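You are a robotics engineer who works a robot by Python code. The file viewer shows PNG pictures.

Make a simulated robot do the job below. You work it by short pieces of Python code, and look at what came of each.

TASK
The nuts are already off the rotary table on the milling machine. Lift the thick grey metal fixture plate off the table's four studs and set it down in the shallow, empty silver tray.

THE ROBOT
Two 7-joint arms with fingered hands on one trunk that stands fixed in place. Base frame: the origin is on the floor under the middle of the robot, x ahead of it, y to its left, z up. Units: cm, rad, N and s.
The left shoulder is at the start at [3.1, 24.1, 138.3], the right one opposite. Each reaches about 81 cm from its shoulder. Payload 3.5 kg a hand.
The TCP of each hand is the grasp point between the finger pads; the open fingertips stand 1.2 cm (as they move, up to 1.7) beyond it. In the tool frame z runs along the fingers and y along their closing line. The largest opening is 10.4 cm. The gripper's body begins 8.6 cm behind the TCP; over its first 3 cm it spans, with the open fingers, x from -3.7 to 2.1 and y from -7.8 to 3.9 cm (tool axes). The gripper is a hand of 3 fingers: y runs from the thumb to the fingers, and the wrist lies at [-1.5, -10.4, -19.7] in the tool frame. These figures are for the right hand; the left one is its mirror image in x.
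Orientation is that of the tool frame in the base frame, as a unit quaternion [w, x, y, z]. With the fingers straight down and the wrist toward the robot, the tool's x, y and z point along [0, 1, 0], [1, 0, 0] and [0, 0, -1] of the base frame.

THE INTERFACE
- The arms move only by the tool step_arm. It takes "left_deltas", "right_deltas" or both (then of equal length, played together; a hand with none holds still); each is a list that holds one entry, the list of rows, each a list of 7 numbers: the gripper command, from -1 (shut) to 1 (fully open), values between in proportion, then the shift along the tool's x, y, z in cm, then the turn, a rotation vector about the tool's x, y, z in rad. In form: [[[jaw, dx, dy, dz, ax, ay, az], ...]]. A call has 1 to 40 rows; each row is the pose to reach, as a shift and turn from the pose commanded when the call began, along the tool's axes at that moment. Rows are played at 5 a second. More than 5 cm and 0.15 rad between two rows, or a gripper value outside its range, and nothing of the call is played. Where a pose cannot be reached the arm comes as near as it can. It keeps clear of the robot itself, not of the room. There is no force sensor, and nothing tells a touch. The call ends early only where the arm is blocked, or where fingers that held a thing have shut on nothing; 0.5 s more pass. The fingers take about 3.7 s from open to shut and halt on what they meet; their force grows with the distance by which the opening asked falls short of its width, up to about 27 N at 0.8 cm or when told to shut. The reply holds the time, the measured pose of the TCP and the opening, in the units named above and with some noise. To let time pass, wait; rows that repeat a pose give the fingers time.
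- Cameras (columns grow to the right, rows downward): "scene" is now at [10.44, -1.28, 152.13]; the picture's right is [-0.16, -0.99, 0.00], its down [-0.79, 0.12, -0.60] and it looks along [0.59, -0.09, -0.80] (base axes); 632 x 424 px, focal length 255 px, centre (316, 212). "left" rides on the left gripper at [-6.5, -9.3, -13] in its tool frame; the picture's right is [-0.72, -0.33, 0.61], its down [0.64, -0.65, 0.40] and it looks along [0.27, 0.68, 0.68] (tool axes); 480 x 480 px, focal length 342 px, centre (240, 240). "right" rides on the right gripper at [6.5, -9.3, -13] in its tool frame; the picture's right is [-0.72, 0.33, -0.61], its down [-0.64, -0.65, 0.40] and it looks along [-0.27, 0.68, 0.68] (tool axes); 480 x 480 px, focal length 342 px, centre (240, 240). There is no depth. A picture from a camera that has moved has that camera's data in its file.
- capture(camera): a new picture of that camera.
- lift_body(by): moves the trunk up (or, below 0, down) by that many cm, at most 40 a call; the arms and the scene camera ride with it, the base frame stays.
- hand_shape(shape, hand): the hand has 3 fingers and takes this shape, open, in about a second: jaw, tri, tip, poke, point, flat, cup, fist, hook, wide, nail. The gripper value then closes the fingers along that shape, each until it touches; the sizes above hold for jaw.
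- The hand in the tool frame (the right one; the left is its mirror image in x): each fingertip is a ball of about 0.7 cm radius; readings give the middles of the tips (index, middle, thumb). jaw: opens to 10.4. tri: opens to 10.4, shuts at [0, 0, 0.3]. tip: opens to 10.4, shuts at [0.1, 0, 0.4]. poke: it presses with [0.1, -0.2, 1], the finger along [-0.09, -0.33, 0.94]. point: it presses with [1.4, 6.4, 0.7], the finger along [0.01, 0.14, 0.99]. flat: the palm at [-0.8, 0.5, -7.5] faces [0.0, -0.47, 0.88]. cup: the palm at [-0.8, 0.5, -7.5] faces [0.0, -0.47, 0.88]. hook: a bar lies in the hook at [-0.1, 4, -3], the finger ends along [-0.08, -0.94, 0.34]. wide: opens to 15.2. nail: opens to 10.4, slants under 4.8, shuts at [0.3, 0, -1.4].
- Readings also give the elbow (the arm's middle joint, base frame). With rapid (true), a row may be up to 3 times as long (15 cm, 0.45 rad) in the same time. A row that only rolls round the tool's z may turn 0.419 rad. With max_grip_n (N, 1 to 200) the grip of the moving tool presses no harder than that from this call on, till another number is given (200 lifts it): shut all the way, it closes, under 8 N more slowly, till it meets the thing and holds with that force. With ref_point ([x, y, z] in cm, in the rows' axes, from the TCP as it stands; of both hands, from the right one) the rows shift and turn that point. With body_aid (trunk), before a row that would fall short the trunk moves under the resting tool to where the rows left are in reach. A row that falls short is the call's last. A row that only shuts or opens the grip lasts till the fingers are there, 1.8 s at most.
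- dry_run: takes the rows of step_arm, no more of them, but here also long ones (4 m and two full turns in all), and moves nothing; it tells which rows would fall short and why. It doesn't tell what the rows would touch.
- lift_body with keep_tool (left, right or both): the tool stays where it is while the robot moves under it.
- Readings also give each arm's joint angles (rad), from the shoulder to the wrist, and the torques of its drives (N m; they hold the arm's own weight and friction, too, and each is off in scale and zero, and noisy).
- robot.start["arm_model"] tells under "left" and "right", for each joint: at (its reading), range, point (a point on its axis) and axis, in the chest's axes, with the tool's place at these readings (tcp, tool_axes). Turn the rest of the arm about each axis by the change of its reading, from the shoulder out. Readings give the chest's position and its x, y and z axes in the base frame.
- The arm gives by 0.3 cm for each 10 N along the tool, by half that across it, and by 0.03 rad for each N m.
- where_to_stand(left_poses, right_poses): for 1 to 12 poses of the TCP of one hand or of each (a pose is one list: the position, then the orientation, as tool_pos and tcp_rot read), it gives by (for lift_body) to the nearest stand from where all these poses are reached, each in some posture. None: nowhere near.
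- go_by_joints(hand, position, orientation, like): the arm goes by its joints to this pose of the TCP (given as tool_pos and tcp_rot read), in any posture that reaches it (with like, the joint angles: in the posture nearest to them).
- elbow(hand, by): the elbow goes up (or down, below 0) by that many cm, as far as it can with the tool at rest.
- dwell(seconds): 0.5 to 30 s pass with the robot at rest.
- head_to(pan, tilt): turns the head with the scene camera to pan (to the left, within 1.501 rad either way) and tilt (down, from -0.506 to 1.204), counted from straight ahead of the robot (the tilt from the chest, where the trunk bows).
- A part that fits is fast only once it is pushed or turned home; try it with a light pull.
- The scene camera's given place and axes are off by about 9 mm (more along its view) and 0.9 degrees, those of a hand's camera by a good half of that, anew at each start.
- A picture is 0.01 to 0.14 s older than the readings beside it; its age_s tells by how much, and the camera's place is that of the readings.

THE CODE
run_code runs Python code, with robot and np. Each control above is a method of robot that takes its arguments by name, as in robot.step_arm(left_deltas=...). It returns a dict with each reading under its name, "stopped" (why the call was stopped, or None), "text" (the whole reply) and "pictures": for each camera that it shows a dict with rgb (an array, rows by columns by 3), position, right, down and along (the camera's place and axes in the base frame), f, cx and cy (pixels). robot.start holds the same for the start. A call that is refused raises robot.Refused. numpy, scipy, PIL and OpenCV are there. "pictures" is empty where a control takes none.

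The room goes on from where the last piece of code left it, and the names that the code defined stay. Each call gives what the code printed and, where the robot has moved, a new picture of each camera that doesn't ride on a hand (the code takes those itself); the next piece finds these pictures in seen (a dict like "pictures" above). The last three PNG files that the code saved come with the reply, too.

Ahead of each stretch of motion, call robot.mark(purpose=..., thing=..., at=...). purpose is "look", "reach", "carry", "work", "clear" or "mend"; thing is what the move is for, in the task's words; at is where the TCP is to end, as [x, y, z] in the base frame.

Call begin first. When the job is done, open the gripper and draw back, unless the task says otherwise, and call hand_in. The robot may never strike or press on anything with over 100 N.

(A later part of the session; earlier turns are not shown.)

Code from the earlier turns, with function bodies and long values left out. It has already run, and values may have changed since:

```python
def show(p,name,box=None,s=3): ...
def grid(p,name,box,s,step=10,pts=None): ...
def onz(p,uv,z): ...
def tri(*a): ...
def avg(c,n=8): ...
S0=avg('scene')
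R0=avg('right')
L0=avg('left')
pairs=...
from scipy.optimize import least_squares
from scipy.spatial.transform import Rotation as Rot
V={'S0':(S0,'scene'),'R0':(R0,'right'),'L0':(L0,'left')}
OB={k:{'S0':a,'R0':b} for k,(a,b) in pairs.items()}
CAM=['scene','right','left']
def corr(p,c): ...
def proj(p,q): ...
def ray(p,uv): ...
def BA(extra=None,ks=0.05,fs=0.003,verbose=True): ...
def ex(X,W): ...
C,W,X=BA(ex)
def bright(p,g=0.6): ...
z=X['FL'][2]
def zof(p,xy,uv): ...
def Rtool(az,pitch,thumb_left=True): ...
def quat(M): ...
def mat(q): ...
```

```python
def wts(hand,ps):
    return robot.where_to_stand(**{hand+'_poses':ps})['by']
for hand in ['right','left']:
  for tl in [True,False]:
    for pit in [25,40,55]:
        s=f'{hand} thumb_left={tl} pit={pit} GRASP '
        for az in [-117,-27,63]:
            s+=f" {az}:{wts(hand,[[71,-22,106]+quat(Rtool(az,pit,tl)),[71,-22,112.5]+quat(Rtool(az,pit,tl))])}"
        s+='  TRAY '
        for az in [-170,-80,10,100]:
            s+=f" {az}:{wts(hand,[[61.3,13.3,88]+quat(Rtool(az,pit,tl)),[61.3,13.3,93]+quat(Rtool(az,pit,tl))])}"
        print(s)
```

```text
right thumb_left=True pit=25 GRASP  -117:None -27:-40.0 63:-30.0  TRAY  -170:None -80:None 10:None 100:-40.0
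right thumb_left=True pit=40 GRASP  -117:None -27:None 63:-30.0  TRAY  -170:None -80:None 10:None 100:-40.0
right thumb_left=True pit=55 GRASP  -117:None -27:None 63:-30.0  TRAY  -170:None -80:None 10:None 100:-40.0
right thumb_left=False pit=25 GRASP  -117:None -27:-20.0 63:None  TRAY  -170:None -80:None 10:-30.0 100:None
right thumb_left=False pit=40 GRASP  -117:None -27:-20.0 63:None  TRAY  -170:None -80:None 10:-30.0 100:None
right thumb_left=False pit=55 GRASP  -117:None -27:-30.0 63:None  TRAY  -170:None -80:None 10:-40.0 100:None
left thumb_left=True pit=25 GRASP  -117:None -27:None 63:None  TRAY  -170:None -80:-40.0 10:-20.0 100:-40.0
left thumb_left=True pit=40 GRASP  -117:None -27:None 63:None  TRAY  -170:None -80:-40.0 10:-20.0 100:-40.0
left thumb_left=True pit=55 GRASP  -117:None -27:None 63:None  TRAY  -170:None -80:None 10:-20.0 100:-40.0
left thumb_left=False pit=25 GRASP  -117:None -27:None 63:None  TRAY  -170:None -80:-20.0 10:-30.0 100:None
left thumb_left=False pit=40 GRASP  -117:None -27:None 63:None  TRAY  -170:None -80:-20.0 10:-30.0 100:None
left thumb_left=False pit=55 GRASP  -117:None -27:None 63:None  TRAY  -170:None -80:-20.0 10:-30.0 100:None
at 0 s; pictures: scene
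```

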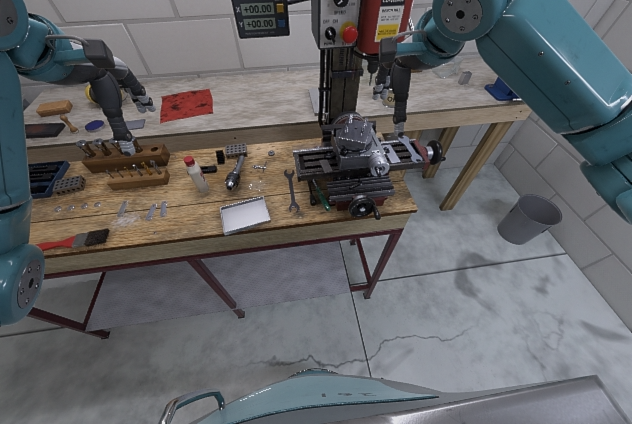

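```python
robot.mark(purpose='reach',thing='fixture plate',at=[52.4,-21.4,112])
r=robot.lift_body(by=-12); print(r['text'])
S1=avg('scene');R1=avg('right');L1=avg('left')
show(R1,'a.png',None,2);show(L1,'b.png',None,2)
```

```text
time: 2.1
left_tool_pos: [52.24, 21.97, 113.52]
left_tcp_rot: [0.001, 0.708, 0.707, 0.001]
left_opening: 10.37
left_shape: jaw
left_fingertips: [[-0.59, 5.84, 0.29], [1.18, 5.87, 0.34], [0.05, -5.96, 0.17]]
left_joint angles: [1.012, 0.419, -0.37, 1.944, 0.539, -2.012, 0.529]
left_joint torques: [12.83, 1.65, 4.1, 1.91, -0.33, 0.62, -0.06]
left_elbow: [28.88, 35.23, 111.37]
right_tool_pos: [52.39, -21.41, 112.18]
right_tcp_rot: [0.001, 0.707, 0.707, 0.001]
right_opening: 10.38
right_shape: jaw
right_fingertips: [[0.62, 5.82, 0.32], [-1.07, 5.96, 0.38], [0.03, -5.86, 0.21]]
right_joint angles: [1.096, 0.604, -0.607, 1.948, 0.726, -1.847, 0.735]
right_joint torques: [15.38, 1.96, 4.48, 2.0, -0.58, 0.58, -0.08]
right_elbow: [28.03, -39.63, 114.77]
trunk travel left (down, up): [-35.8, 39.6]
chest position: [2.95, -0.05, 126.36]
chest axes: [[0.9963, 0.0, -0.0856], [0.0, 1.0, 0.0], [0.0856, 0.0, 0.9963]]
head pan, tilt: [-0.157, 0.925]
at 2 s; pictures: scene, a.png, b.png
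```

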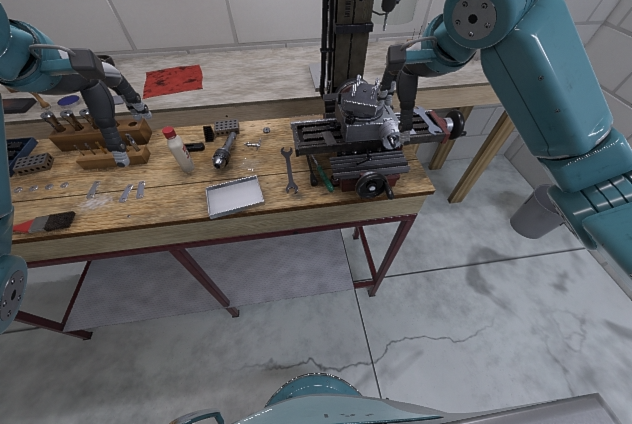

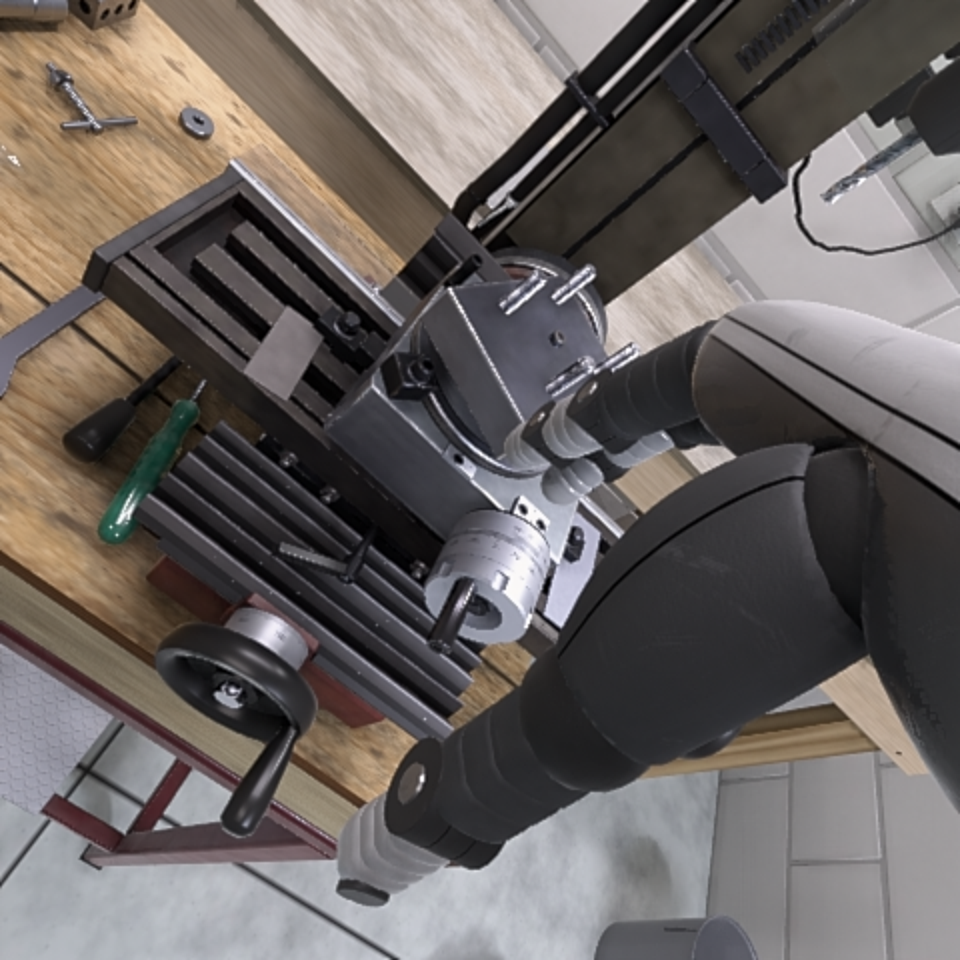

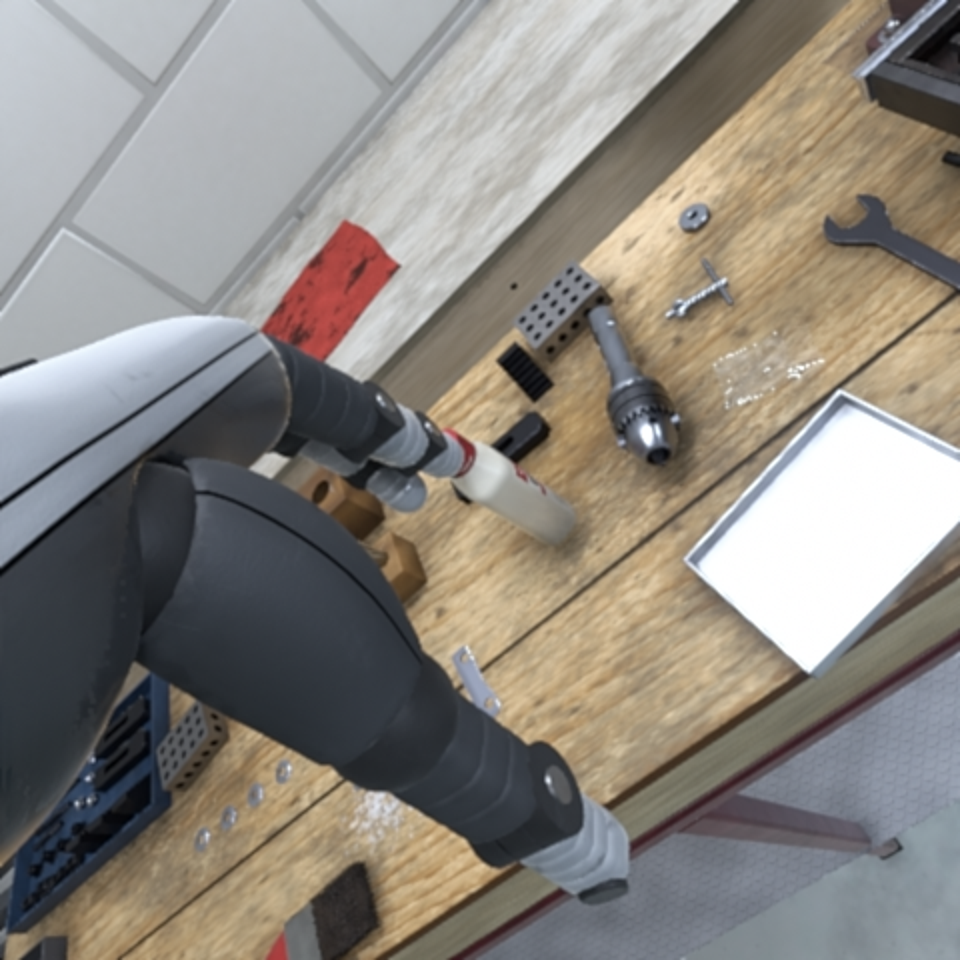

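```python
V.update(S1=(S1,'scene'),R1=(R1,'right'),L1=(L1,'left'))
for v in ['S1','R1','L1']:
    w=corr(V[v][0],C[V[v][1]]); print(v,{k:proj(w,x).round(1).tolist() for k,x in X.items()})
grid(bright(R1,.8),'a.png',(190,115,330,255),7)
grid(bright(R1),'b.png',(340,0,480,140),7)
grid(bright(S1,.8),'c.png',(325,65,415,155),11,5)
```

```text
S1 {'FL': [344.3, 100.8], 'FR': [376.5, 106.4], 'BR': [383.6, 86.7], 'BL': [353.7, 82.2], 'pin': [364.3, 91.3], 'sBL': [359.0, 75.4], 'sBR': [376.6, 80.6], 'stop': [363.0, -54.3], 'drill': [384.2, 29.0], 'boxR': [370.6, -32.9], 'labelBL': [395.0, -43.8], 'rtFL': [346.9, 126.3], 'washer': [266.5, 129.3], 'h1': [235.1, 120.6], 'h2': [217.0, 122.6], 'h3': [235.2, 126.1], 'h4': [217.0, 128.2], 'knot': [226.6, 116.0], 'k1': [260.9, 139.1], 'k2': [256.9, 149.8], 'tc': [290.6, 122.6], 'tBR': [256.7, 175.1], 'tBL': [205.9, 186.9], 'tFL': [209.4, 215.0], 'bolt': [319.5, 124.2], 'w1': [283.7, 146.7], 'w2': [290.9, 147.2]}
R1 {'FL': [223.7, 143.0], 'FR': [265.6, 218.1], 'BR': [315.0, 197.5], 'BL': [279.9, 136.6], 'pin': [278.0, 169.0], 'sBL': [296.1, 133.8], 'sBR': [314.3, 175.4], 'stop': [629.2, -244.9], 'drill': [418.7, 93.8], 'boxR': [564.0, -125.7], 'labelBL': [659.9, -93.6], 'rtFL': [184.5, 192.1], 'washer': [99.0, 59.2], 'h1': [63.8, -10.8], 'h2': [27.6, -45.1], 'h3': [49.5, -6.6], 'h4': [11.4, -41.8], 'knot': [79.1, -17.0], 'k1': [68.5, 59.8], 'k2': [30.8, 62.3], 'tc': [116.8, 79.1], 'tBR': [-53.2, 91.2], 'tBL': [-221.9, -15.6], 'tFL': [-367.0, 27.0], 'bolt': [186.5, 144.2], 'w1': [84.8, 109.8], 'w2': [96.0, 123.8]}
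L1 {'FL': [605.2, -168.0], 'FR': [727.8, -237.0], 'BR': [652.1, -260.5], 'BL': [549.5, -194.4], 'pin': [619.6, -217.9], 'sBL': [578.4, -243.5], 'sBR': [629.2, -265.2], 'stop': [-2031.4, 7766.3], 'drill': [559.1, -316.7], 'boxR': [-637.3, 2639.1], 'labelBL': [-21880.1, 55470.6], 'rtFL': [645.7, -103.0], 'washer': [346.4, 107.1], 'h1': [284.6, 134.8], 'h2': [260.5, 159.5], 'h3': [293.0, 142.3], 'h4': [268.4, 167.5], 'knot': [256.5, 142.7], 'k1': [351.7, 129.6], 'k2': [365.6, 150.9], 'tc': [426.9, 38.1], 'tBR': [420.5, 194.5], 'tBL': [342.0, 279.9], 'tFL': [406.0, 337.5], 'bolt': [444.8, 16.1], 'w1': [413.5, 107.5], 'w2': [429.5, 97.1]}
at 2 s; pictures: a.png, b.png, c.png
```

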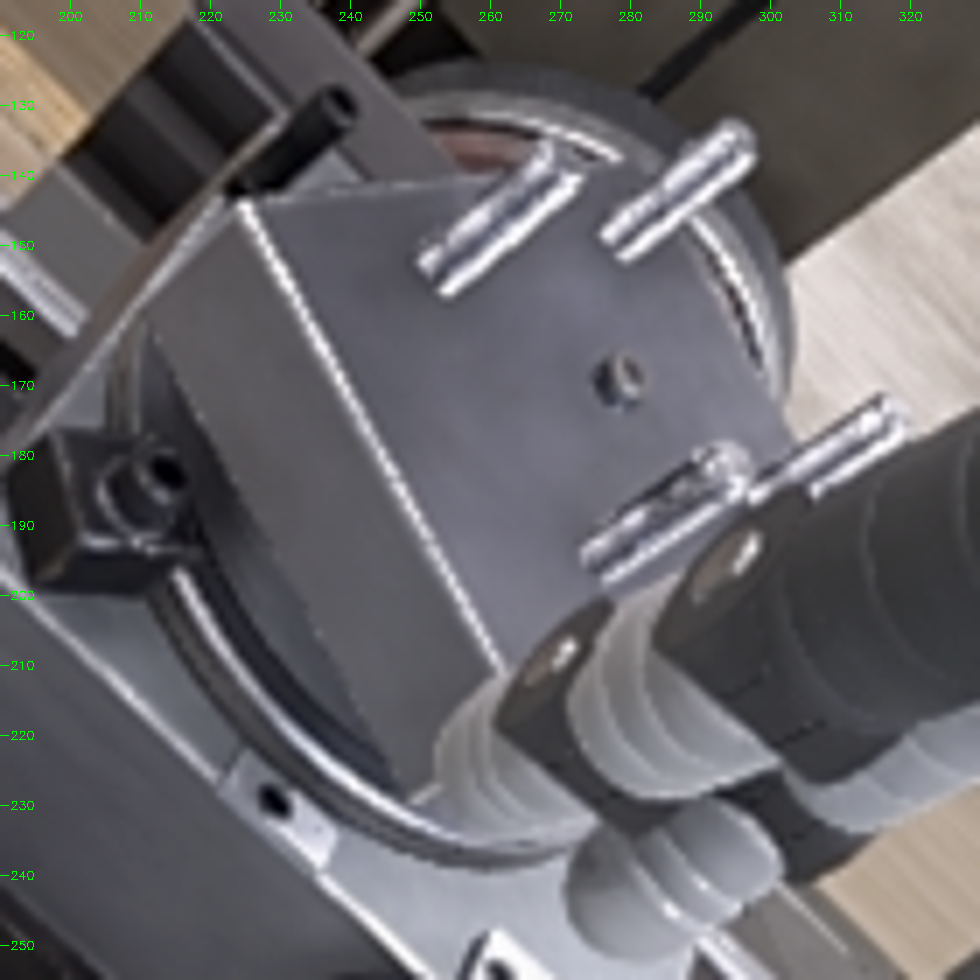

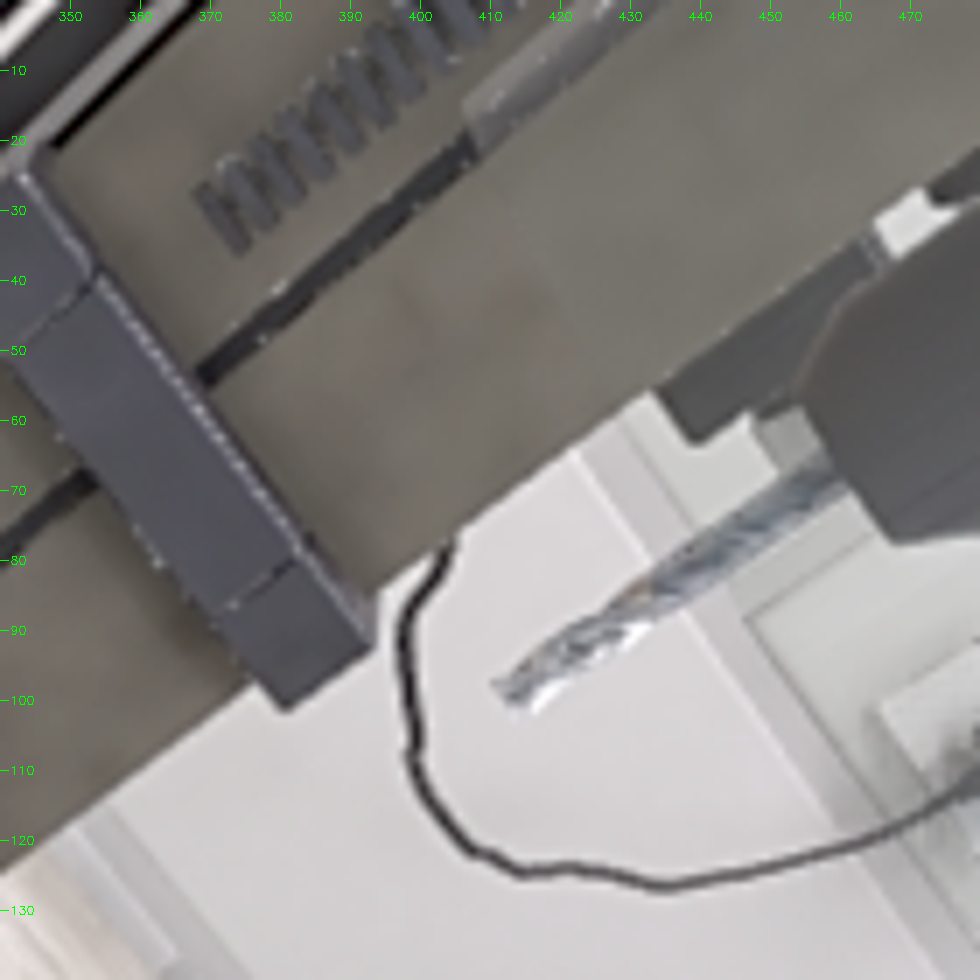

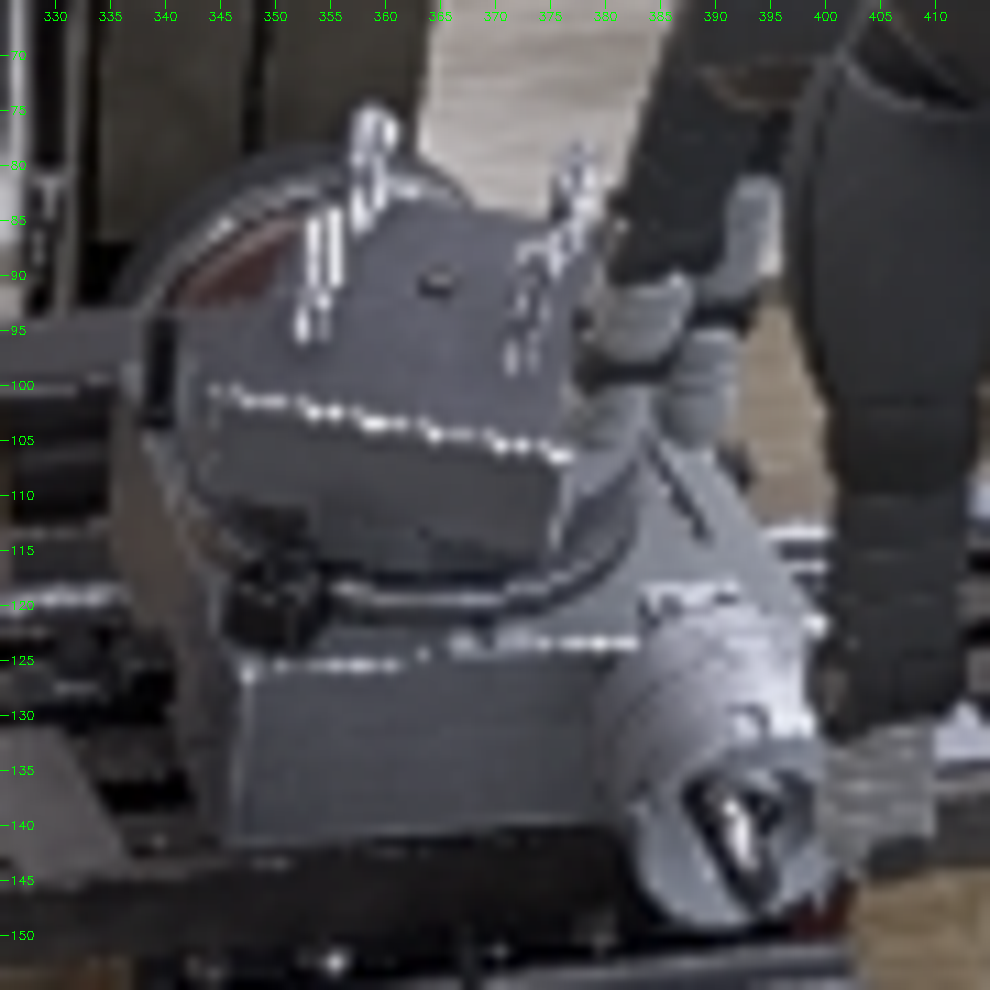

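```python
grid(S1,'a.png',(195,105,325,225),8)
grid(R1,'b.png',(0,0,140,140),7)
grid(L1,'c.png',(245,90,480,350),4)
```

```text
at 2 s; pictures: a.png, b.png, c.png
```

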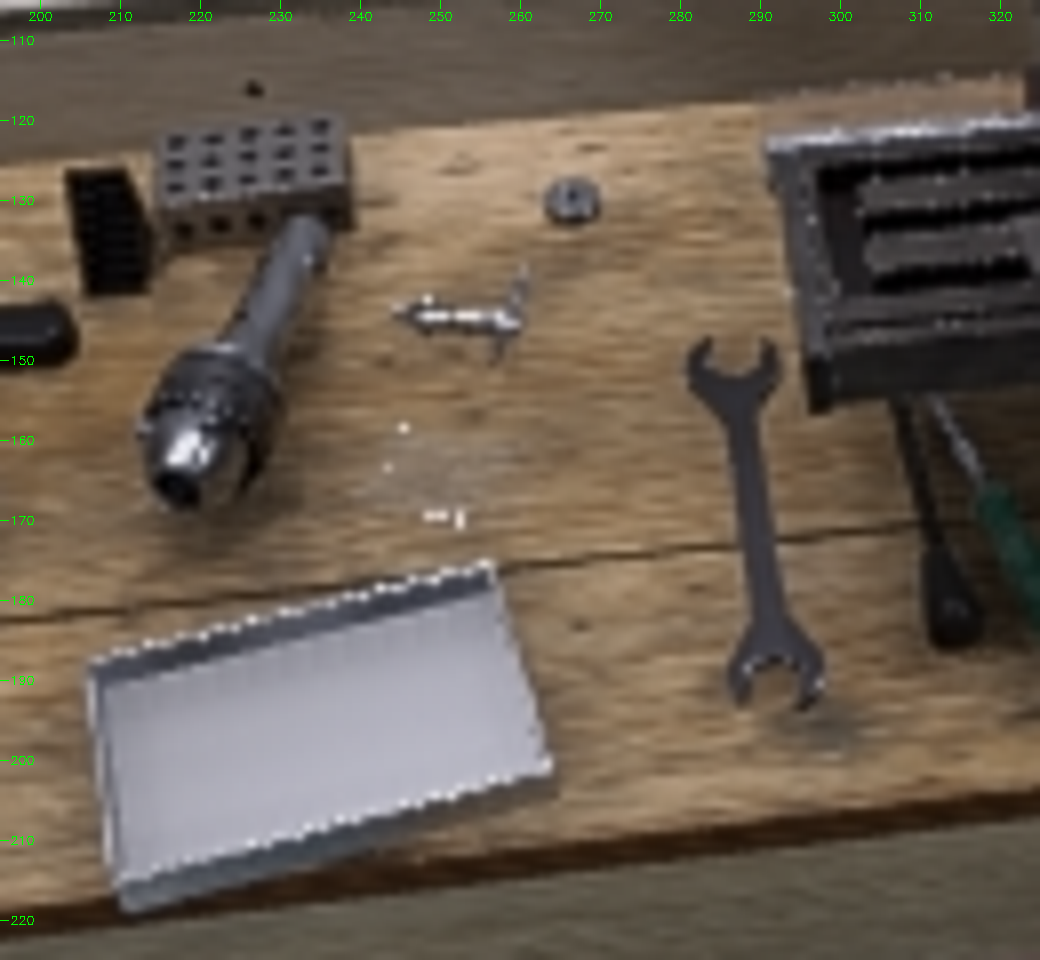

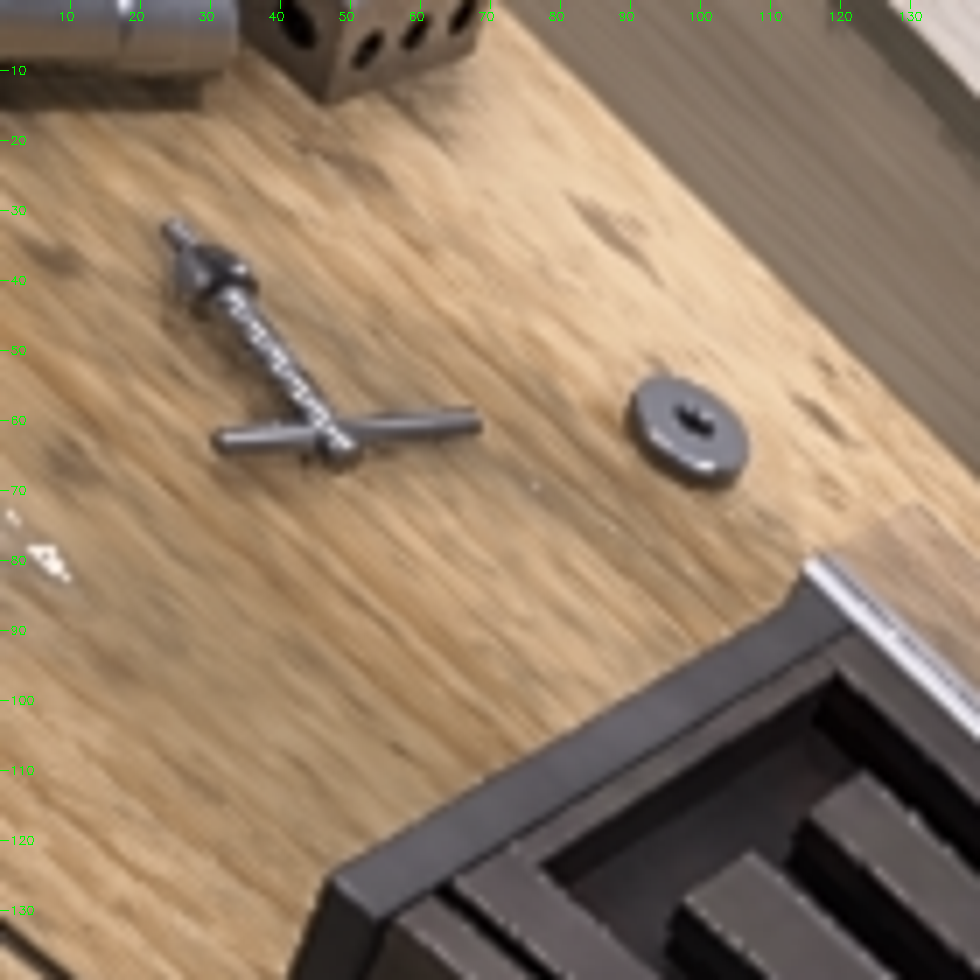

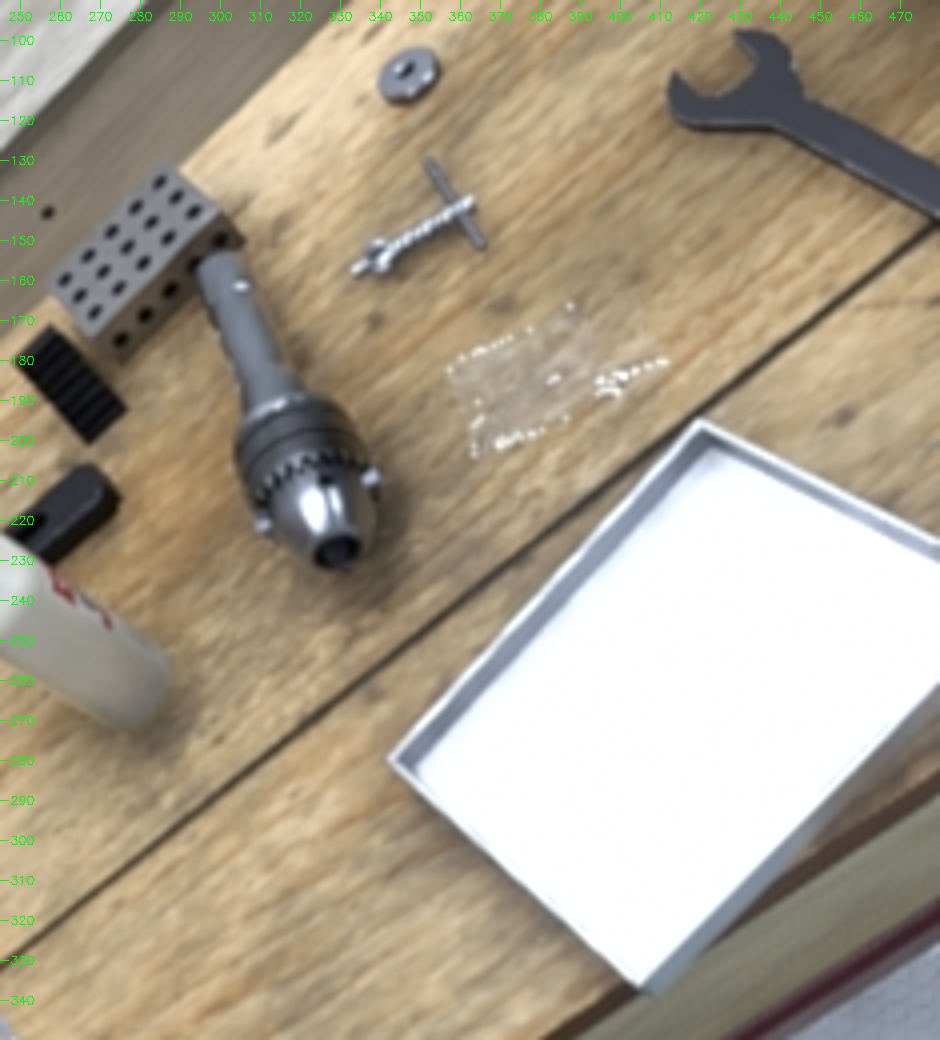

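```python
def add(v,**k):
    for n,uv in k.items(): OB.setdefault(n,{})[v]=uv
add('R1',FL=(224.2,143.3),pin=(279,168.5),sBL=(295.5,134.8),sBR=(317.5,174),drill=(412.5,99.5),washer=(99.2,59.8),k1=(68.8,60.2),k2=(30.8,62.6),tc=(116.3,79.6),
    FRb=(247.5,230.3),mk=(229.2,229.3),clamp=(213.5,182.5),post=(238.3,130),sFL=(270,138),sFR=(294,181.5),guard=(407,18),blk=(380.7,101.6),hw=(220,323.5),tFLc=(47.5,124.8))
add('R0',FRb=(181.5,272),mk=(168.7,269.7),clamp=(154.3,234.6),post=(181.4,185.3),sFL=(198.3,200),sFR=(217.3,234),guard=(269,137),blk=(304.5,157.5),hw=(155,348),tFLc=(21.7,190))
add('S1',FL=(344.3,100.4),FR=(376.7,106.2),pin=(364.7,90.3),sBL=(359,75.5),sBR=(377.7,79.3),washer=(266.6,129.5),h1=(235,120.6),h2=(217,122.7),h3=(235.2,126.1),h4=(216.9,128.4),knot=(226.7,116.1),k1=(260.8,138.7),k2=(256.8,150.2),tc=(290.7,122.6),tBR=(256.8,175.1),tBL=(205.7,187.2),tFL=(209.3,215),w1=(283.8,147.2),w2=(290.7,147.5),rtFL=(347.4,126.3),tFR=(264.3,201),FRb=(374.8,116.5),hw=(393.8,146.3))
add('S0',tFR=(270.7,219.5),FRb=(364,150.7))
add('L1',washer=(346.7,107.4),h1=(284.9,135.4),h2=(261,160),h3=(293.4,143),h4=(268.5,168.3),knot=(256.9,143.1),k1=(351.8,129.4),k2=(365.8,151.8),tBR=(420,194.5),tBL=(341.8,279.8),tFL=(405.5,337),w1=(413.7,107.7),w2=(429,98))
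def ex(X,W):
    z=[X[k][2] for k in ['FL','FR','BR','BL']]
    r=list((np.array(z)-np.mean(z))/0.03)
    for p in ['','t']:
        r+=list((X[p+'FL']+X[p+'BR']-X[p+'FR']-X[p+'BL'])[:2]/0.03)
        r.append((X[p+'FL']-X[p+'FR'])@(X[p+'BR']-X[p+'FR'])/8/0.03)
    r+=list((X['FR']-X['FRb'])[:2]/0.03)
    for g in (['tBR','tBL','tFL','tFR'],['h1','h2','h3','h4'],['sFL','sFR','sBL','sBR']):
        z=np.array([X[k][2] for k in g]); r+=list((z-z.mean())/0.03)
    return r
C,W,X=BA(ex)
n=np.linalg.norm
print('plate',n(X['FL']-X['FR']),n(X['FR']-X['BR']),X['FR'][2]-X['FRb'][2],'tray',n(X['tFL']-X['tFR']),n(X['tFR']-X['tBR']))
print('tray foot',zof(W['S1'],X['tFL'],(210.3,219.2)),'floor',zof(W['L1'],X['tBR']+[-.24,.16,0],(424.5,201.5)),zof(W['L1'],X['tBL']+[-.16,-.24,0],(349,282.5)))
print('bench edge',[onz(W['S1'],uv,86.5).round(1) for uv in [(200,218.3),(320,204.3)]])
```

```text
cost 21.810156872327447
scene [ 3.647e-01 -5.450e-02  8.017e-01 -6.000e-04 -6.300e-03 -4.900e-03
  2.230e-02  8.000e-04]
right [-0.1483 -0.1112 -0.0532 -0.0096  0.0041 -0.0127 -0.0025 -0.0004]
left [-5.40e-03 -2.81e-02 -3.31e-01  2.40e-03 -4.70e-03  8.20e-03 -1.92e-02
 -1.00e-04]
FL [ 68.59 -16.6  107.23] [0.38 0.26 0.33] {'S0': (0.2, -0.1), 'R0': (-0.2, -0.3), 'R1': (0.1, -0.1), 'S1': (0.1, 0.3)}
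FR [ 65.11 -23.33 107.23] [0.38 0.26 0.33] {'S0': (-0.0, 0.2), 'R0': (0.5, -0.1), 'S1': (0.0, 0.2)}
BR [ 73.29 -27.57 107.24] [0.42 0.29 0.33] {'S0': (-0.4, 0.4), 'R0': (-0.3, 0.1)}
BL [ 76.77 -20.83 107.22] [0.42 0.29 0.33] {'S0': (0.0, -0.6), 'R0': (0.3, -0.1)}
pin [ 71.65 -22.22 107.56] [0.46 0.28 0.37] {'S0': (0.1, -0.3), 'R0': (-0.2, -0.1), 'R1': (0.1, -0.0), 'S1': (0.0, 0.3)}
sBL [ 74.91 -21.35 109.55] [0.4  0.28 0.32] {'S0': (-0.5, -0.1), 'R0': (0.5, 0.0), 'R1': (-0.1, 0.2), 'S1': (-0.0, 0.3)}
sBR [ 72.74 -25.3  109.54] [0.39 0.28 0.32] {'S0': (0.1, -0.7), 'R0': (-0.1, 0.4), 'R1': (-0.4, 0.2), 'S1': (-0.3, -0.4)}
stop [ 66.63 -16.76 132.33] [0.7  0.26 0.33] {'S0': (0.2, -0.2), 'R0': (-0.2, -0.0)}
drill [ 69.91 -23.63 120.25] [0.37 0.27 0.31] {'S0': (0.1, 0.5), 'R0': (0.2, -0.2), 'R1': (-0.0, -0.1)}
boxR [ 66.89 -18.41 129.97] [0.91 0.3  0.4 ] {'S0': (-0.1, 0.1), 'R0': (0.1, -0.0)}
labelBL [ 64.9  -21.35 131.4 ] [1.11 0.41 0.42] {'S0': (0.4, -0.1), 'R0': (-0.2, -0.1)}
rtFL [ 65.62 -17.07 102.39] [0.42 0.26 0.4 ] {'S0': (0.6, 0.2), 'R0': (-0.1, -0.2), 'S1': (-0.2, -0.1)}
washer [89.39  3.88 87.14] [0.46 0.3  0.36] {'S0': (0.0, -0.0), 'R0': (-0.1, 0.3), 'L0': (-0.1, -0.1), 'R1': (-0.0, -0.1), 'S1': (-0.0, -0.0), 'L1': (-0.1, 0.0)}
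h1 [93.42 13.99 88.81] [0.52 0.32 0.38] {'S0': (0.0, 0.1), 'R0': (-0.1, 0.0), 'L0': (-0.2, 0.1), 'S1': (0.2, 0.1), 'L1': (-0.1, -0.1)}
h2 [93.13 19.9  88.81] [0.52 0.33 0.38] {'S0': (-0.1, 0.0), 'R0': (-0.1, 0.2), 'L0': (-0.1, 0.0), 'S1': (0.1, -0.1), 'L1': (-0.1, -0.1)}
h3 [90.26 13.85 88.81] [0.5  0.31 0.38] {'S0': (-0.2, 0.0), 'R0': (-0.1, 0.2), 'L0': (0.0, -0.1), 'S1': (0.1, 0.1), 'L1': (-0.2, -0.2)}
h4 [89.93 19.71 88.81] [0.51 0.32 0.38] {'S0': (-0.3, 0.1), 'L0': (0.0, 0.0), 'S1': (0.0, -0.1), 'L1': (0.1, -0.2)}
knot [106.25  19.12  82.92] [0.71 0.38 0.5 ] {'S0': (0.1, 0.1), 'R0': (0.1, -0.1), 'L0': (0.1, 0.1), 'S1': (0.0, -0.1), 'L1': (-0.0, 0.1)}
k1 [85.36  5.95 86.49] [0.44 0.29 0.36] {'S0': (-0.0, -0.2), 'R0': (-0.0, -0.0), 'L0': (-0.0, -0.3), 'R1': (0.0, -0.2), 'S1': (0.2, 0.4), 'L1': (0.0, 0.1)}
k2 [79.47  7.28 86.92] [0.41 0.28 0.35] {'S0': (-0.1, 0.2), 'R0': (-0.3, 0.2), 'L0': (-0.2, -0.0), 'R1': (-0.0, 0.2), 'S1': (0.1, -0.2), 'L1': (-0.2, -0.3)}
tc [76.3  -3.91 97.59] [0.41 0.27 0.35] {'S0': (-0.3, 0.3), 'R0': (0.1, -0.4), 'L0': (0.4, 0.2), 'R1': (0.5, -0.1), 'S1': (-0.1, 0.2)}
tBR [67.54  7.32 87.66] [0.4  0.25 0.4 ] {'S0': (-0.1, -0.1), 'L0': (-0.1, -0.2), 'S1': (-0.0, 0.0), 'L1': (0.1, -0.0)}
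tBL [64.96 21.06 87.66] [0.4  0.27 0.4 ] {'S0': (-0.0, -0.0), 'L0': (0.0, 0.1), 'S1': (0.2, -0.1), 'L1': (0.2, 0.1)}
tFL [55.08 19.2  87.66] [0.36 0.25 0.4 ] {'S0': (-0.0, 0.0), 'L0': (-0.2, -0.1), 'S1': (-0.0, 0.1), 'L1': (0.0, 0.1)}
bolt [ 87.99 -13.95  88.09] [0.64 0.34 0.64] {'R0': (0.4, -0.4), 'L0': (0.3, 0.4)}
w1 [79.52 -1.19 87.05] [0.49 0.29 0.45] {'S0': (0.2, -0.1), 'L0': (0.1, 0.3), 'S1': (0.0, -0.2), 'L1': (-0.1, 0.1)}
w2 [79.08 -3.37 86.95] [0.5  0.29 0.47] {'S0': (-0.1, 0.1), 'L0': (-0.3, 0.3), 'S1': (0.1, -0.0), 'L1': (0.2, -0.2)}
FRb [ 65.12 -23.33 104.71] [0.38 0.26 0.34] {'R1': (-0.1, -0.0), 'R0': (-0.3, 0.6), 'S1': (-0.1, -0.1), 'S0': (0.1, -0.5)}
mk [ 65.67 -22.42 102.68] [0.49 0.28 0.49] {'R1': (-0.2, -0.3), 'R0': (0.2, 0.3)}
clamp [ 66.97 -18.31 104.47] [0.47 0.26 0.44] {'R1': (0.0, 0.0), 'R0': (-0.0, -0.0)}
post [ 75.45 -17.14 104.89] [0.54 0.28 0.44] {'R1': (-0.0, -0.0), 'R0': (0.0, 0.0)}
sFL [ 70.87 -19.26 109.54] [0.37 0.27 0.32] {'R1': (0.0, 0.1), 'R0': (-0.0, -0.1)}
sFR [ 68.82 -23.24 109.54] [0.37 0.27 0.32] {'R1': (0.4, -0.4), 'R0': (-0.3, 0.5)}
guard [ 68.58 -18.84 122.72] [0.35 0.26 0.31] {'R1': (-0.1, -0.1), 'R0': (0.2, 0.2)}
blk [ 86.28 -27.04 114.59] [0.58 0.33 0.36] {'R1': (0.0, 0.1), 'R0': (-0.1, -0.1)}
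hw [ 57.52 -26.12 101.73] [0.39 0.28 0.4 ] {'R1': (-0.3, -0.0), 'R0': (0.4, 0.3), 'S1': (-0.2, -0.2)}
tFLc [64.83 -4.36 97.78] [0.47 0.29 0.56] {'R1': (0.1, 0.0), 'R0': (-0.1, -0.0)}
tFR [57.66  5.46 87.66] [0.37 0.24 0.4 ] {'S1': (0.0, -0.0), 'S0': (-0.2, 0.0)}
plate 7.577843793137819 9.212016234525581 2.517950382243825 tray 13.977208032603889 10.057038046534256
tray foot (np.float64(86.15), np.float64(1.14)) floor (np.float64(86.24), np.float64(1.28)) (np.float64(86.29), np.float64(0.74))
bench edge [array([55.3, 21.9, 86.5]), array([55.3, -8.9, 86.5])]
at 2 s; pictures: none, as the robot has not moved
```

```python
last=robot.capture(camera='scene')
print(last.keys())
def pose(r,h='right'): return np.array(r[h+'_tool_pos'],float),mat(r[h+'_tcp_rot'])
def rows_from(p0,M0,way):
    return [[float(j)]+list(map(float,M0.T@(np.array(p)-p0)))+list(map(float,Rot.from_matrix(M0.T@M).as_rotvec())) for p,M,j in way]
ctr=(X['FL']+X['FR']+X['BR']+X['BL'])/4
u=(X['BR']+X['BL']-X['FR']-X['FL']);u[2]=0;u/=n(u);az=np.degrees(np.arctan2(u[1],u[0]));print(ctr,az)
tctr=(X['tFL']+X['tFR']+X['tBR']+X['tBL'])/4
tu=(X['tBR']+X['tBL']-X['tFR']-X['tFL']);tu[2]=0;tu/=n(tu);taz=np.degrees(np.arctan2(tu[1],tu[0]));print(tctr,taz)
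MG=Rtool(az,40,False); PG=np.r_[ctr[:2],106.08]-MG[:,2]*0.7
MT=Rtool(taz,40,False); PT=np.r_[tctr[:2],86.3+1.37]-MT[:,2]*0.7
p0,M0=pose(r)
print(PG,PT)
way=[(PG-u*6+[0,0,4],MG,1),(PG,MG,1),(PG+[0,0,6],MG,1),(PG+[-11,4,6],MG,1),(PT+[0,0,6],MT,1),(PT,MT,1)]
print(robot.dry_run(right_deltas=[rows_from(p0,M0,way)])['text'])
print(wts('right',[list(p)+quat(M) for p,M,j in way]))
AM=robot.start['arm_model']
def fk(h,q):
    m=AM[h];Rm=np.eye(3);t=np.zeros(3);pts=[]
    for i in range(7):
        a=np.array(m['axis'][i]);c=np.array(m['point'][i]);pts.append(Rm@c+t)
        Ri=Rot.from_rotvec(a/n(a)*(q[i]-m['at'][i])).as_matrix()
        t=t+Rm@(c-Ri@c);Rm=Rm@Ri
    return Rm@np.array(m['tcp'])+t,Rm@np.array(m['tool_axes']).T,pts
def chest(by): return np.array([1.05-by*1.9/12,0,138.4+by]),Rot.from_rotvec([0,0.029-by*0.0565/12,0]).as_matrix()
def ik(h,p,M,by,q0):
    c,Rc=chest(by);lo,hi=np.array(AM[h]['range']).T
    def f(q):
        a,B,_=fk(h,q); return np.r_[c+Rc@a-p,30*Rot.from_matrix(M.T@Rc@B).as_rotvec(),0.3*((q-(lo+hi)/2)/((hi-lo)/2))**3]
    s=least_squares(f,np.clip(q0,lo+.01,hi-.01),bounds=(lo,hi)); pts=fk(h,s.x)[2]
    return s.x.round(2),round(n(s.fun[:6]),2),(c+Rc@pts[3]).round(0)
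for by in [-12,-22,-28,-34,-40]:
    print(by,'left',ik('left',*pose(r,'left'),by,r['left_joint angles']));q=r['right_joint angles']
    for p,M,j in way:
        q,e,el=ik('right',p,M,by,q);print('  ',q,e,el)
print([onz(W['R0'],uv,104.7).round(2) for uv in [(196,266),(204,267.3),(212,265.5),(220,261)]],[onz(W['R1'],uv,104.7).round(2) for uv in [(222,198),(228,209),(236,218),(244,224)]])
```

```text
dict_keys(['stopped', 'text', 'taken', 'pictures'])
[ 70.94293788 -22.08423277 107.22764311] -27.374360269245745
[61.31180705 13.25710234 87.66296526] 10.653643537465799
[ 70.46675327 -21.8376724  106.52995133] [60.78481912 13.15796847 88.11995133]
every row is in reach
right fingertips at the last pose, as now bent (base frame): [[59.6, 18.8, 87.3], [60.7, 19.2, 88.6], [62.1, 7.4, 87.9]]
-20.0
-12 left (array([ 1.8 ,  0.91, -1.52,  1.94,  1.15, -1.37,  1.07]), np.float64(0.0), array([ 26.,  46., 129.]))
   [ 1.28  0.69 -1.09  1.68  0.68 -0.97 -0.39] 0.0 [ 29. -41. 118.]
   [ 1.19  0.58 -0.97  1.37  0.73 -0.82 -0.66] 0.0 [ 29. -39. 116.]
   [ 1.34  0.61 -1.03  1.4   0.83 -0.9  -0.64] 0.0 [ 30. -39. 119.]
   [ 1.37  0.79 -1.2   1.95  0.66 -1.09 -0.18] 0.0 [ 27. -44. 121.]
   [ 1.15  0.01 -1.36  1.02  0.98 -0.44 -1.04] 0.0 [ 32. -21. 112.]
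   [ 1.07 -0.08 -1.37  0.79  1.2  -0.31 -1.35] 0.0 [ 30. -19. 110.]
-22 left (array([ 2.12,  0.87, -1.52,  1.87,  1.39, -1.49,  1.  ]), np.float64(0.0), array([ 26.,  45., 125.]))
   [ 1.63  0.73 -1.2   1.73  0.91 -1.08 -0.36] 0.0 [ 31. -42. 116.]
   [ 1.49  0.66 -1.09  1.48  0.89 -0.97 -0.59] 0.0 [ 32. -40. 112.]
   [ 1.65  0.64 -1.13  1.42  1.01 -1.03 -0.62] 0.0 [ 32. -40. 116.]
   [ 1.75  0.81 -1.28  1.96  0.94 -1.18 -0.18] 0.0 [ 29. -44. 118.]
   [ 1.35  0.1  -1.34  1.31  0.91 -0.66 -0.78] 0.0 [ 35. -24. 106.]
   [ 1.24  0.07 -1.34  1.22  0.85 -0.56 -0.85] 0.0 [ 34. -23. 103.]
-28 left (array([ 2.28,  0.82, -1.51,  1.76,  1.5 , -1.57,  0.94]), np.float64(0.0), array([ 27.,  44., 122.]))
   [ 1.82  0.72 -1.22  1.69  1.04 -1.15 -0.39] 0.0 [ 32. -42. 113.]
   [ 1.67  0.67 -1.13  1.48  1.   -1.04 -0.59] 0.0 [ 33. -41. 110.]
   [ 1.82  0.63 -1.15  1.38  1.11 -1.11 -0.65] 0.0 [ 33. -40. 114.]
   [ 1.94  0.79 -1.28  1.9   1.09 -1.24 -0.23] 0.0 [ 30. -43. 116.]
   [ 1.51  0.12 -1.33  1.4   0.97 -0.75 -0.7 ] 0.0 [ 37. -25. 104.]
   [ 1.37  0.11 -1.33  1.36  0.87 -0.68 -0.74] 0.0 [ 36. -25. 100.]
-34 left (array([ 2.42,  0.75, -1.49,  1.61,  1.58, -1.66,  0.86]), np.float64(0.0), array([ 27.,  43., 119.]))
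   [ 1.99  0.68 -1.21  1.61  1.16 -1.23 -0.44] 0.0 [ 33. -41. 111.]
   [ 1.85  0.65 -1.15  1.43  1.11 -1.13 -0.62] 0.0 [ 34. -40. 107.]
   [ 1.98  0.58 -1.14  1.28  1.19 -1.2  -0.7 ] 0.0 [ 34. -38. 111.]
   [ 2.1   0.74 -1.24  1.8   1.21 -1.32 -0.29] 0.0 [ 31. -42. 113.]
   [ 1.67  0.13 -1.32  1.44  1.06 -0.83 -0.66] 0.0 [ 39. -25. 102.]
   [ 1.53  0.13 -1.33  1.45  0.93 -0.77 -0.66] 0.0 [ 38. -25.  98.]
-40 left (array([ 2.55,  0.66, -1.47,  1.41,  1.64, -1.75,  0.76]), np.float64(0.0), array([ 28.,  40., 116.]))
   [ 2.14  0.62 -1.18  1.48  1.24 -1.32 -0.51] 0.0 [ 33. -39. 108.]
   [ 2.01  0.6  -1.14  1.33  1.19 -1.21 -0.67] 0.0 [ 35. -39. 105.]
   [ 2.13  0.5  -1.11  1.12  1.24 -1.29 -0.78] 0.0 [ 35. -36. 109.]
   [ 2.24  0.67 -1.2   1.66  1.31 -1.41 -0.38] 0.0 [ 32. -41. 110.]
   [ 1.84  0.12 -1.3   1.44  1.18 -0.89 -0.65] 0.0 [ 40. -25. 100.]
   [ 1.7   0.14 -1.32  1.49  1.04 -0.84 -0.62] 0.0 [ 40. -25.  96.]
[array([ 67.18, -24.45, 104.7 ]), array([ 67.81, -25.41, 104.7 ]), array([ 68.82, -26.2 , 104.7 ]), array([ 70.22, -26.86, 104.7 ])] [array([ 65.96, -19.7 , 104.7 ]), array([ 65.44, -20.71, 104.7 ]), array([ 65.29, -21.79, 104.7 ]), array([ 65.43, -22.75, 104.7 ])]
at 2 s; pictures: scene
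```

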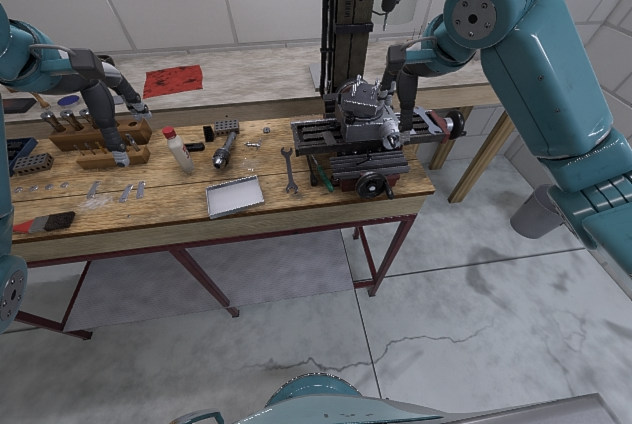

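```python
for pit in [25,40]:
  for by in [-12,-28,-40,-47]:
    q=r['right_joint angles'];print(pit,by)
    for p,M in [(PG,Rtool(az+90,pit,True)),(PG+[0,0,6],Rtool(az+90,pit,True)),(PT+[0,0,5],Rtool(taz,pit,True)),(PT,Rtool(taz,pit,True))]:
        q,e,el=ik('right',p,M,by,q);print('  ',q,e,el)
from scipy.ndimage import map_coordinates
def samp(p,pts,ch=None):
    uv=np.array([proj(p,q) for q in pts])-0.5
    im=np.asarray(p['rgb'],float); im=im.mean(2) if ch is None else im[:,:,ch]
    return map_coordinates(im,[uv[:,1],uv[:,0]],order=3,mode='nearest')
tv=np.cross([0,0,1],tu)
for v in ['L1','S1']:
  for sg in [1,-1]:
    ds=np.arange(4.4,5.55,0.1)
    print(v,sg,[(round(float(d),1),int(samp(W[v],[tctr+tu*sg*d+tv*t for t in np.linspace(-2,6,60)],2).mean())) for d in ds])
```

```text
25 -12
   [ 0.89  0.57 -0.58  1.26  1.02 -0.56  1.07] 0.0 [ 26. -39. 110.]
   [ 0.98  0.6  -0.56  1.34  0.98 -0.69  1.18] 0.0 [ 26. -40. 112.]
   [ 0.91 -0.4  -1.31  0.75 -0.49 -1.48  3.  ] 5.49 [ 25. -10. 109.]
   [ 0.8  -0.4  -1.2   0.7  -0.66 -1.37  3.  ] 7.1 [ 23. -10. 107.]
25 -28
   [ 1.24  0.72 -0.64  1.5   1.   -0.86  1.39] 0.0 [ 29. -43. 101.]
   [ 1.45  0.75 -0.77  1.46  1.1  -0.91  1.43] 0.0 [ 30. -43. 105.]
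   [ 1.41 -0.4  -1.53  1.01  0.03 -1.84  3.  ] 2.17 [ 33. -10. 102.]
   [ 1.26 -0.4  -1.49  0.96 -0.14 -1.77  3.  ] 2.6 [ 31. -10.  98.]
25 -40
   [ 1.68  0.78 -0.84  1.46  1.18 -1.    1.48] 0.0 [ 32. -44.  97.]
   [ 1.85  0.72 -0.88  1.32  1.24 -1.08  1.43] 0.0 [ 33. -42. 101.]
   [ 1.83 -0.4  -1.54  1.12  0.4  -1.98  3.  ] 1.62 [ 36. -10.  99.]
   [ 1.67 -0.4  -1.54  1.11  0.23 -1.97  3.  ] 1.63 [ 36. -10.  95.]
25 -47
   [ 1.91  0.74 -0.87  1.35  1.25 -1.11  1.46] 0.0 [ 34. -43.  95.]
   [ 2.06  0.63 -0.86  1.15  1.27 -1.2   1.37] 0.0 [ 35. -40.  99.]
   [ 2.11 -0.4  -1.56  1.11  0.65 -1.97  3.  ] 1.64 [ 36. -10.  99.]
   [ 1.93 -0.4  -1.53  1.14  0.46 -2.01  3.  ] 1.53 [ 37. -10.  94.]
40 -12
   [ 1.05  0.6  -0.74  1.27  0.86 -0.78  1.2 ] 0.0 [ 27. -39. 113.]
   [ 1.19  0.65 -0.82  1.32  0.93 -0.86  1.27] 0.0 [ 28. -41. 117.]
   [ 1.14 -0.4  -1.57  0.74  0.09 -1.54  2.96] 5.37 [ 28. -10. 113.]
   [ 1.05 -0.4  -1.57  0.66  0.01 -1.44  2.99] 6.55 [ 27. -10. 111.]
40 -28
   [ 1.54  0.76 -0.98  1.43  1.08 -1.    1.39] 0.0 [ 31. -43. 107.]
   [ 1.71  0.73 -1.04  1.35  1.17 -1.07  1.36] 0.0 [ 32. -42. 111.]
   [ 1.58 -0.4  -1.57  0.97  0.43 -1.84  2.91] 2.81 [ 34. -10. 106.]
   [ 1.45 -0.4  -1.57  0.94  0.3  -1.79  2.92] 3.08 [ 33. -10. 103.]
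40 -40
   [ 1.92  0.72 -1.06  1.32  1.25 -1.17  1.36] 0.0 [ 33. -42. 102.]
   [ 2.06  0.63 -1.06  1.13  1.29 -1.26  1.28] 0.0 [ 34. -40. 106.]
   [ 1.99 -0.4  -1.57  1.02  0.77 -1.92  2.89] 2.46 [ 35. -10. 103.]
   [ 1.84 -0.4  -1.57  1.04  0.64 -1.92  2.92] 2.34 [ 36. -10.  99.]
40 -47
   [ 2.11  0.64 -1.05  1.16  1.3  -1.29  1.3 ] 0.0 [ 35. -40. 100.]
   [ 2.25  0.49 -1.01  0.87  1.29 -1.37  1.16] 0.0 [ 35. -36. 104.]
   [ 2.22 -0.4  -1.57  0.99  0.95 -1.92  2.84] 2.68 [ 35. -10. 101.]
   [ 2.09 -0.4  -1.57  1.04  0.84 -1.94  2.9 ] 2.34 [ 36. -10.  98.]
L1 1 [(4.4, 162), (4.5, 164), (4.6, 163), (4.7, 166), (4.8, 198), (4.9, 241), (5.0, 245), (5.1, 196), (5.2, 139), (5.3, 119), (5.4, 119), (5.5, 120)]
L1 -1 [(4.4, 254), (4.5, 254), (4.6, 254), (4.7, 255), (4.8, 253), (4.9, 251), (5.0, 191), (5.1, 143), (5.2, 138), (5.3, 134), (5.4, 122), (5.5, 97)]
S1 1 [(4.4, 83), (4.5, 95), (4.6, 112), (4.7, 131), (4.8, 145), (4.9, 149), (5.0, 142), (5.1, 127), (5.2, 109), (5.3, 94), (5.4, 84), (5.5, 78)]
S1 -1 [(4.4, 186), (4.5, 187), (4.6, 189), (4.7, 194), (4.8, 198), (4.9, 196), (5.0, 183), (5.1, 160), (5.2, 130), (5.3, 102), (5.4, 84), (5.5, 76)]
at 2 s; pictures: none, as the robot has not moved
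```

```python
def ease(t): return t*t*(3-2*t)
def slerp(A,B,s): return A@Rot.from_rotvec(Rot.from_matrix(A.T@B).as_rotvec()*s).as_matrix()
cmd=[np.array([52.4,-21.4,112.15]),mat([0,.7071,.7071,0])]
def play(way,**kw):
    global r,cmd
    r=robot.step_arm(right_deltas=[rows_from(cmd[0],cmd[1],way)],**kw)
    cmd=[np.array(way[-1][0],float),way[-1][1]]
    p,M=pose(r)
    print('stopped',r['stopped'],'t',r['time'],'pos',p,'err',(p-cmd[0]).round(2),'rot err(base)',Rot.from_matrix(M@cmd[1].T).as_rotvec().round(4),'open',r['right_opening'],r['right_fingertips'])
    print(r['right_joint angles'],r['right_joint torques'],r['right_elbow'],r['chest position'])
def line(p,M,j,N): return [(cmd[0]+(np.array(p)-cmd[0])*ease(i/N),slerp(cmd[1],M,ease(i/N)),j) for i in range(1,N+1)]
PRE=PG-u*5.5+[0,0,3.8]
robot.mark(purpose='reach',thing='fixture plate',at=PG.round(1).tolist())
play(line(PRE,MG,1,16))
S2=avg('scene');R2=avg('right');V.update(S2=(S2,'scene'),R2=(R2,'right'))
w=corr(R2,C['right']);print({k:proj(w,x).round(1).tolist() for k,x in X.items()})
show(R2,'a.png',None,2)
grid(bright(w,.8),'b.png',(200,120,400,320),5,10)
```

```text
stopped None t 5.7 pos [ 65.72 -19.33 110.18] err [ 0.14 -0.02 -0.15] rot err(base) [ 0.0016  0.0011 -0.0027] open 10.37 [[0.62, 5.82, 0.32], [-1.07, 5.96, 0.38], [0.03, -5.86, 0.21]]
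[1.19, 0.644, -0.965, 1.665, 0.658, -1.012, -0.478] [17.31, 0.95, 6.35, 2.49, -0.24, 0.75, -0.1] [28.51, -40.27, 116.13] [2.98, -0.05, 126.35]
{'FL': [210.2, 256.3], 'FR': [147.0, 367.9], 'BR': [171.4, 431.3], 'BL': [215.0, 333.9], 'pin': [197.1, 350.5], 'sBL': [236.9, 348.5], 'sBR': [213.3, 408.5], 'stop': [776.7, 404.8], 'drill': [406.1, 455.4], 'boxR': [700.0, 426.2], 'labelBL': [830.0, 549.7], 'rtFL': [116.9, 227.1], 'washer': [160.8, 134.9], 'h1': [200.4, 101.6], 'h2': [211.6, 72.8], 'h3': [195.2, 88.1], 'h4': [207.0, 58.2], 'knot': [197.8, 121.3], 'k1': [151.9, 104.0], 'k2': [141.1, 62.7], 'tc': [179.2, 136.2], 'tBR': [95.6, -42.6], 'tBL': [141.8, -169.0], 'tFL': [72.5, -363.5], 'bolt': [113.0, 243.0], 'w1': [114.7, 118.3], 'w2': [104.4, 131.1], 'FRb': [101.2, 350.8], 'mk': [80.8, 321.2], 'clamp': [150.3, 263.4], 'post': [199.8, 279.2], 'sFL': [237.6, 313.9], 'sFR': [210.5, 378.7], 'guard': [482.8, 376.8], 'blk': [285.0, 427.9], 'hw': [-175.5, 409.7], 'tFLc': [128.4, 38.2], 'tFR': [0.6, -194.7]}
at 6 s; pictures: scene, a.png, b.png
```

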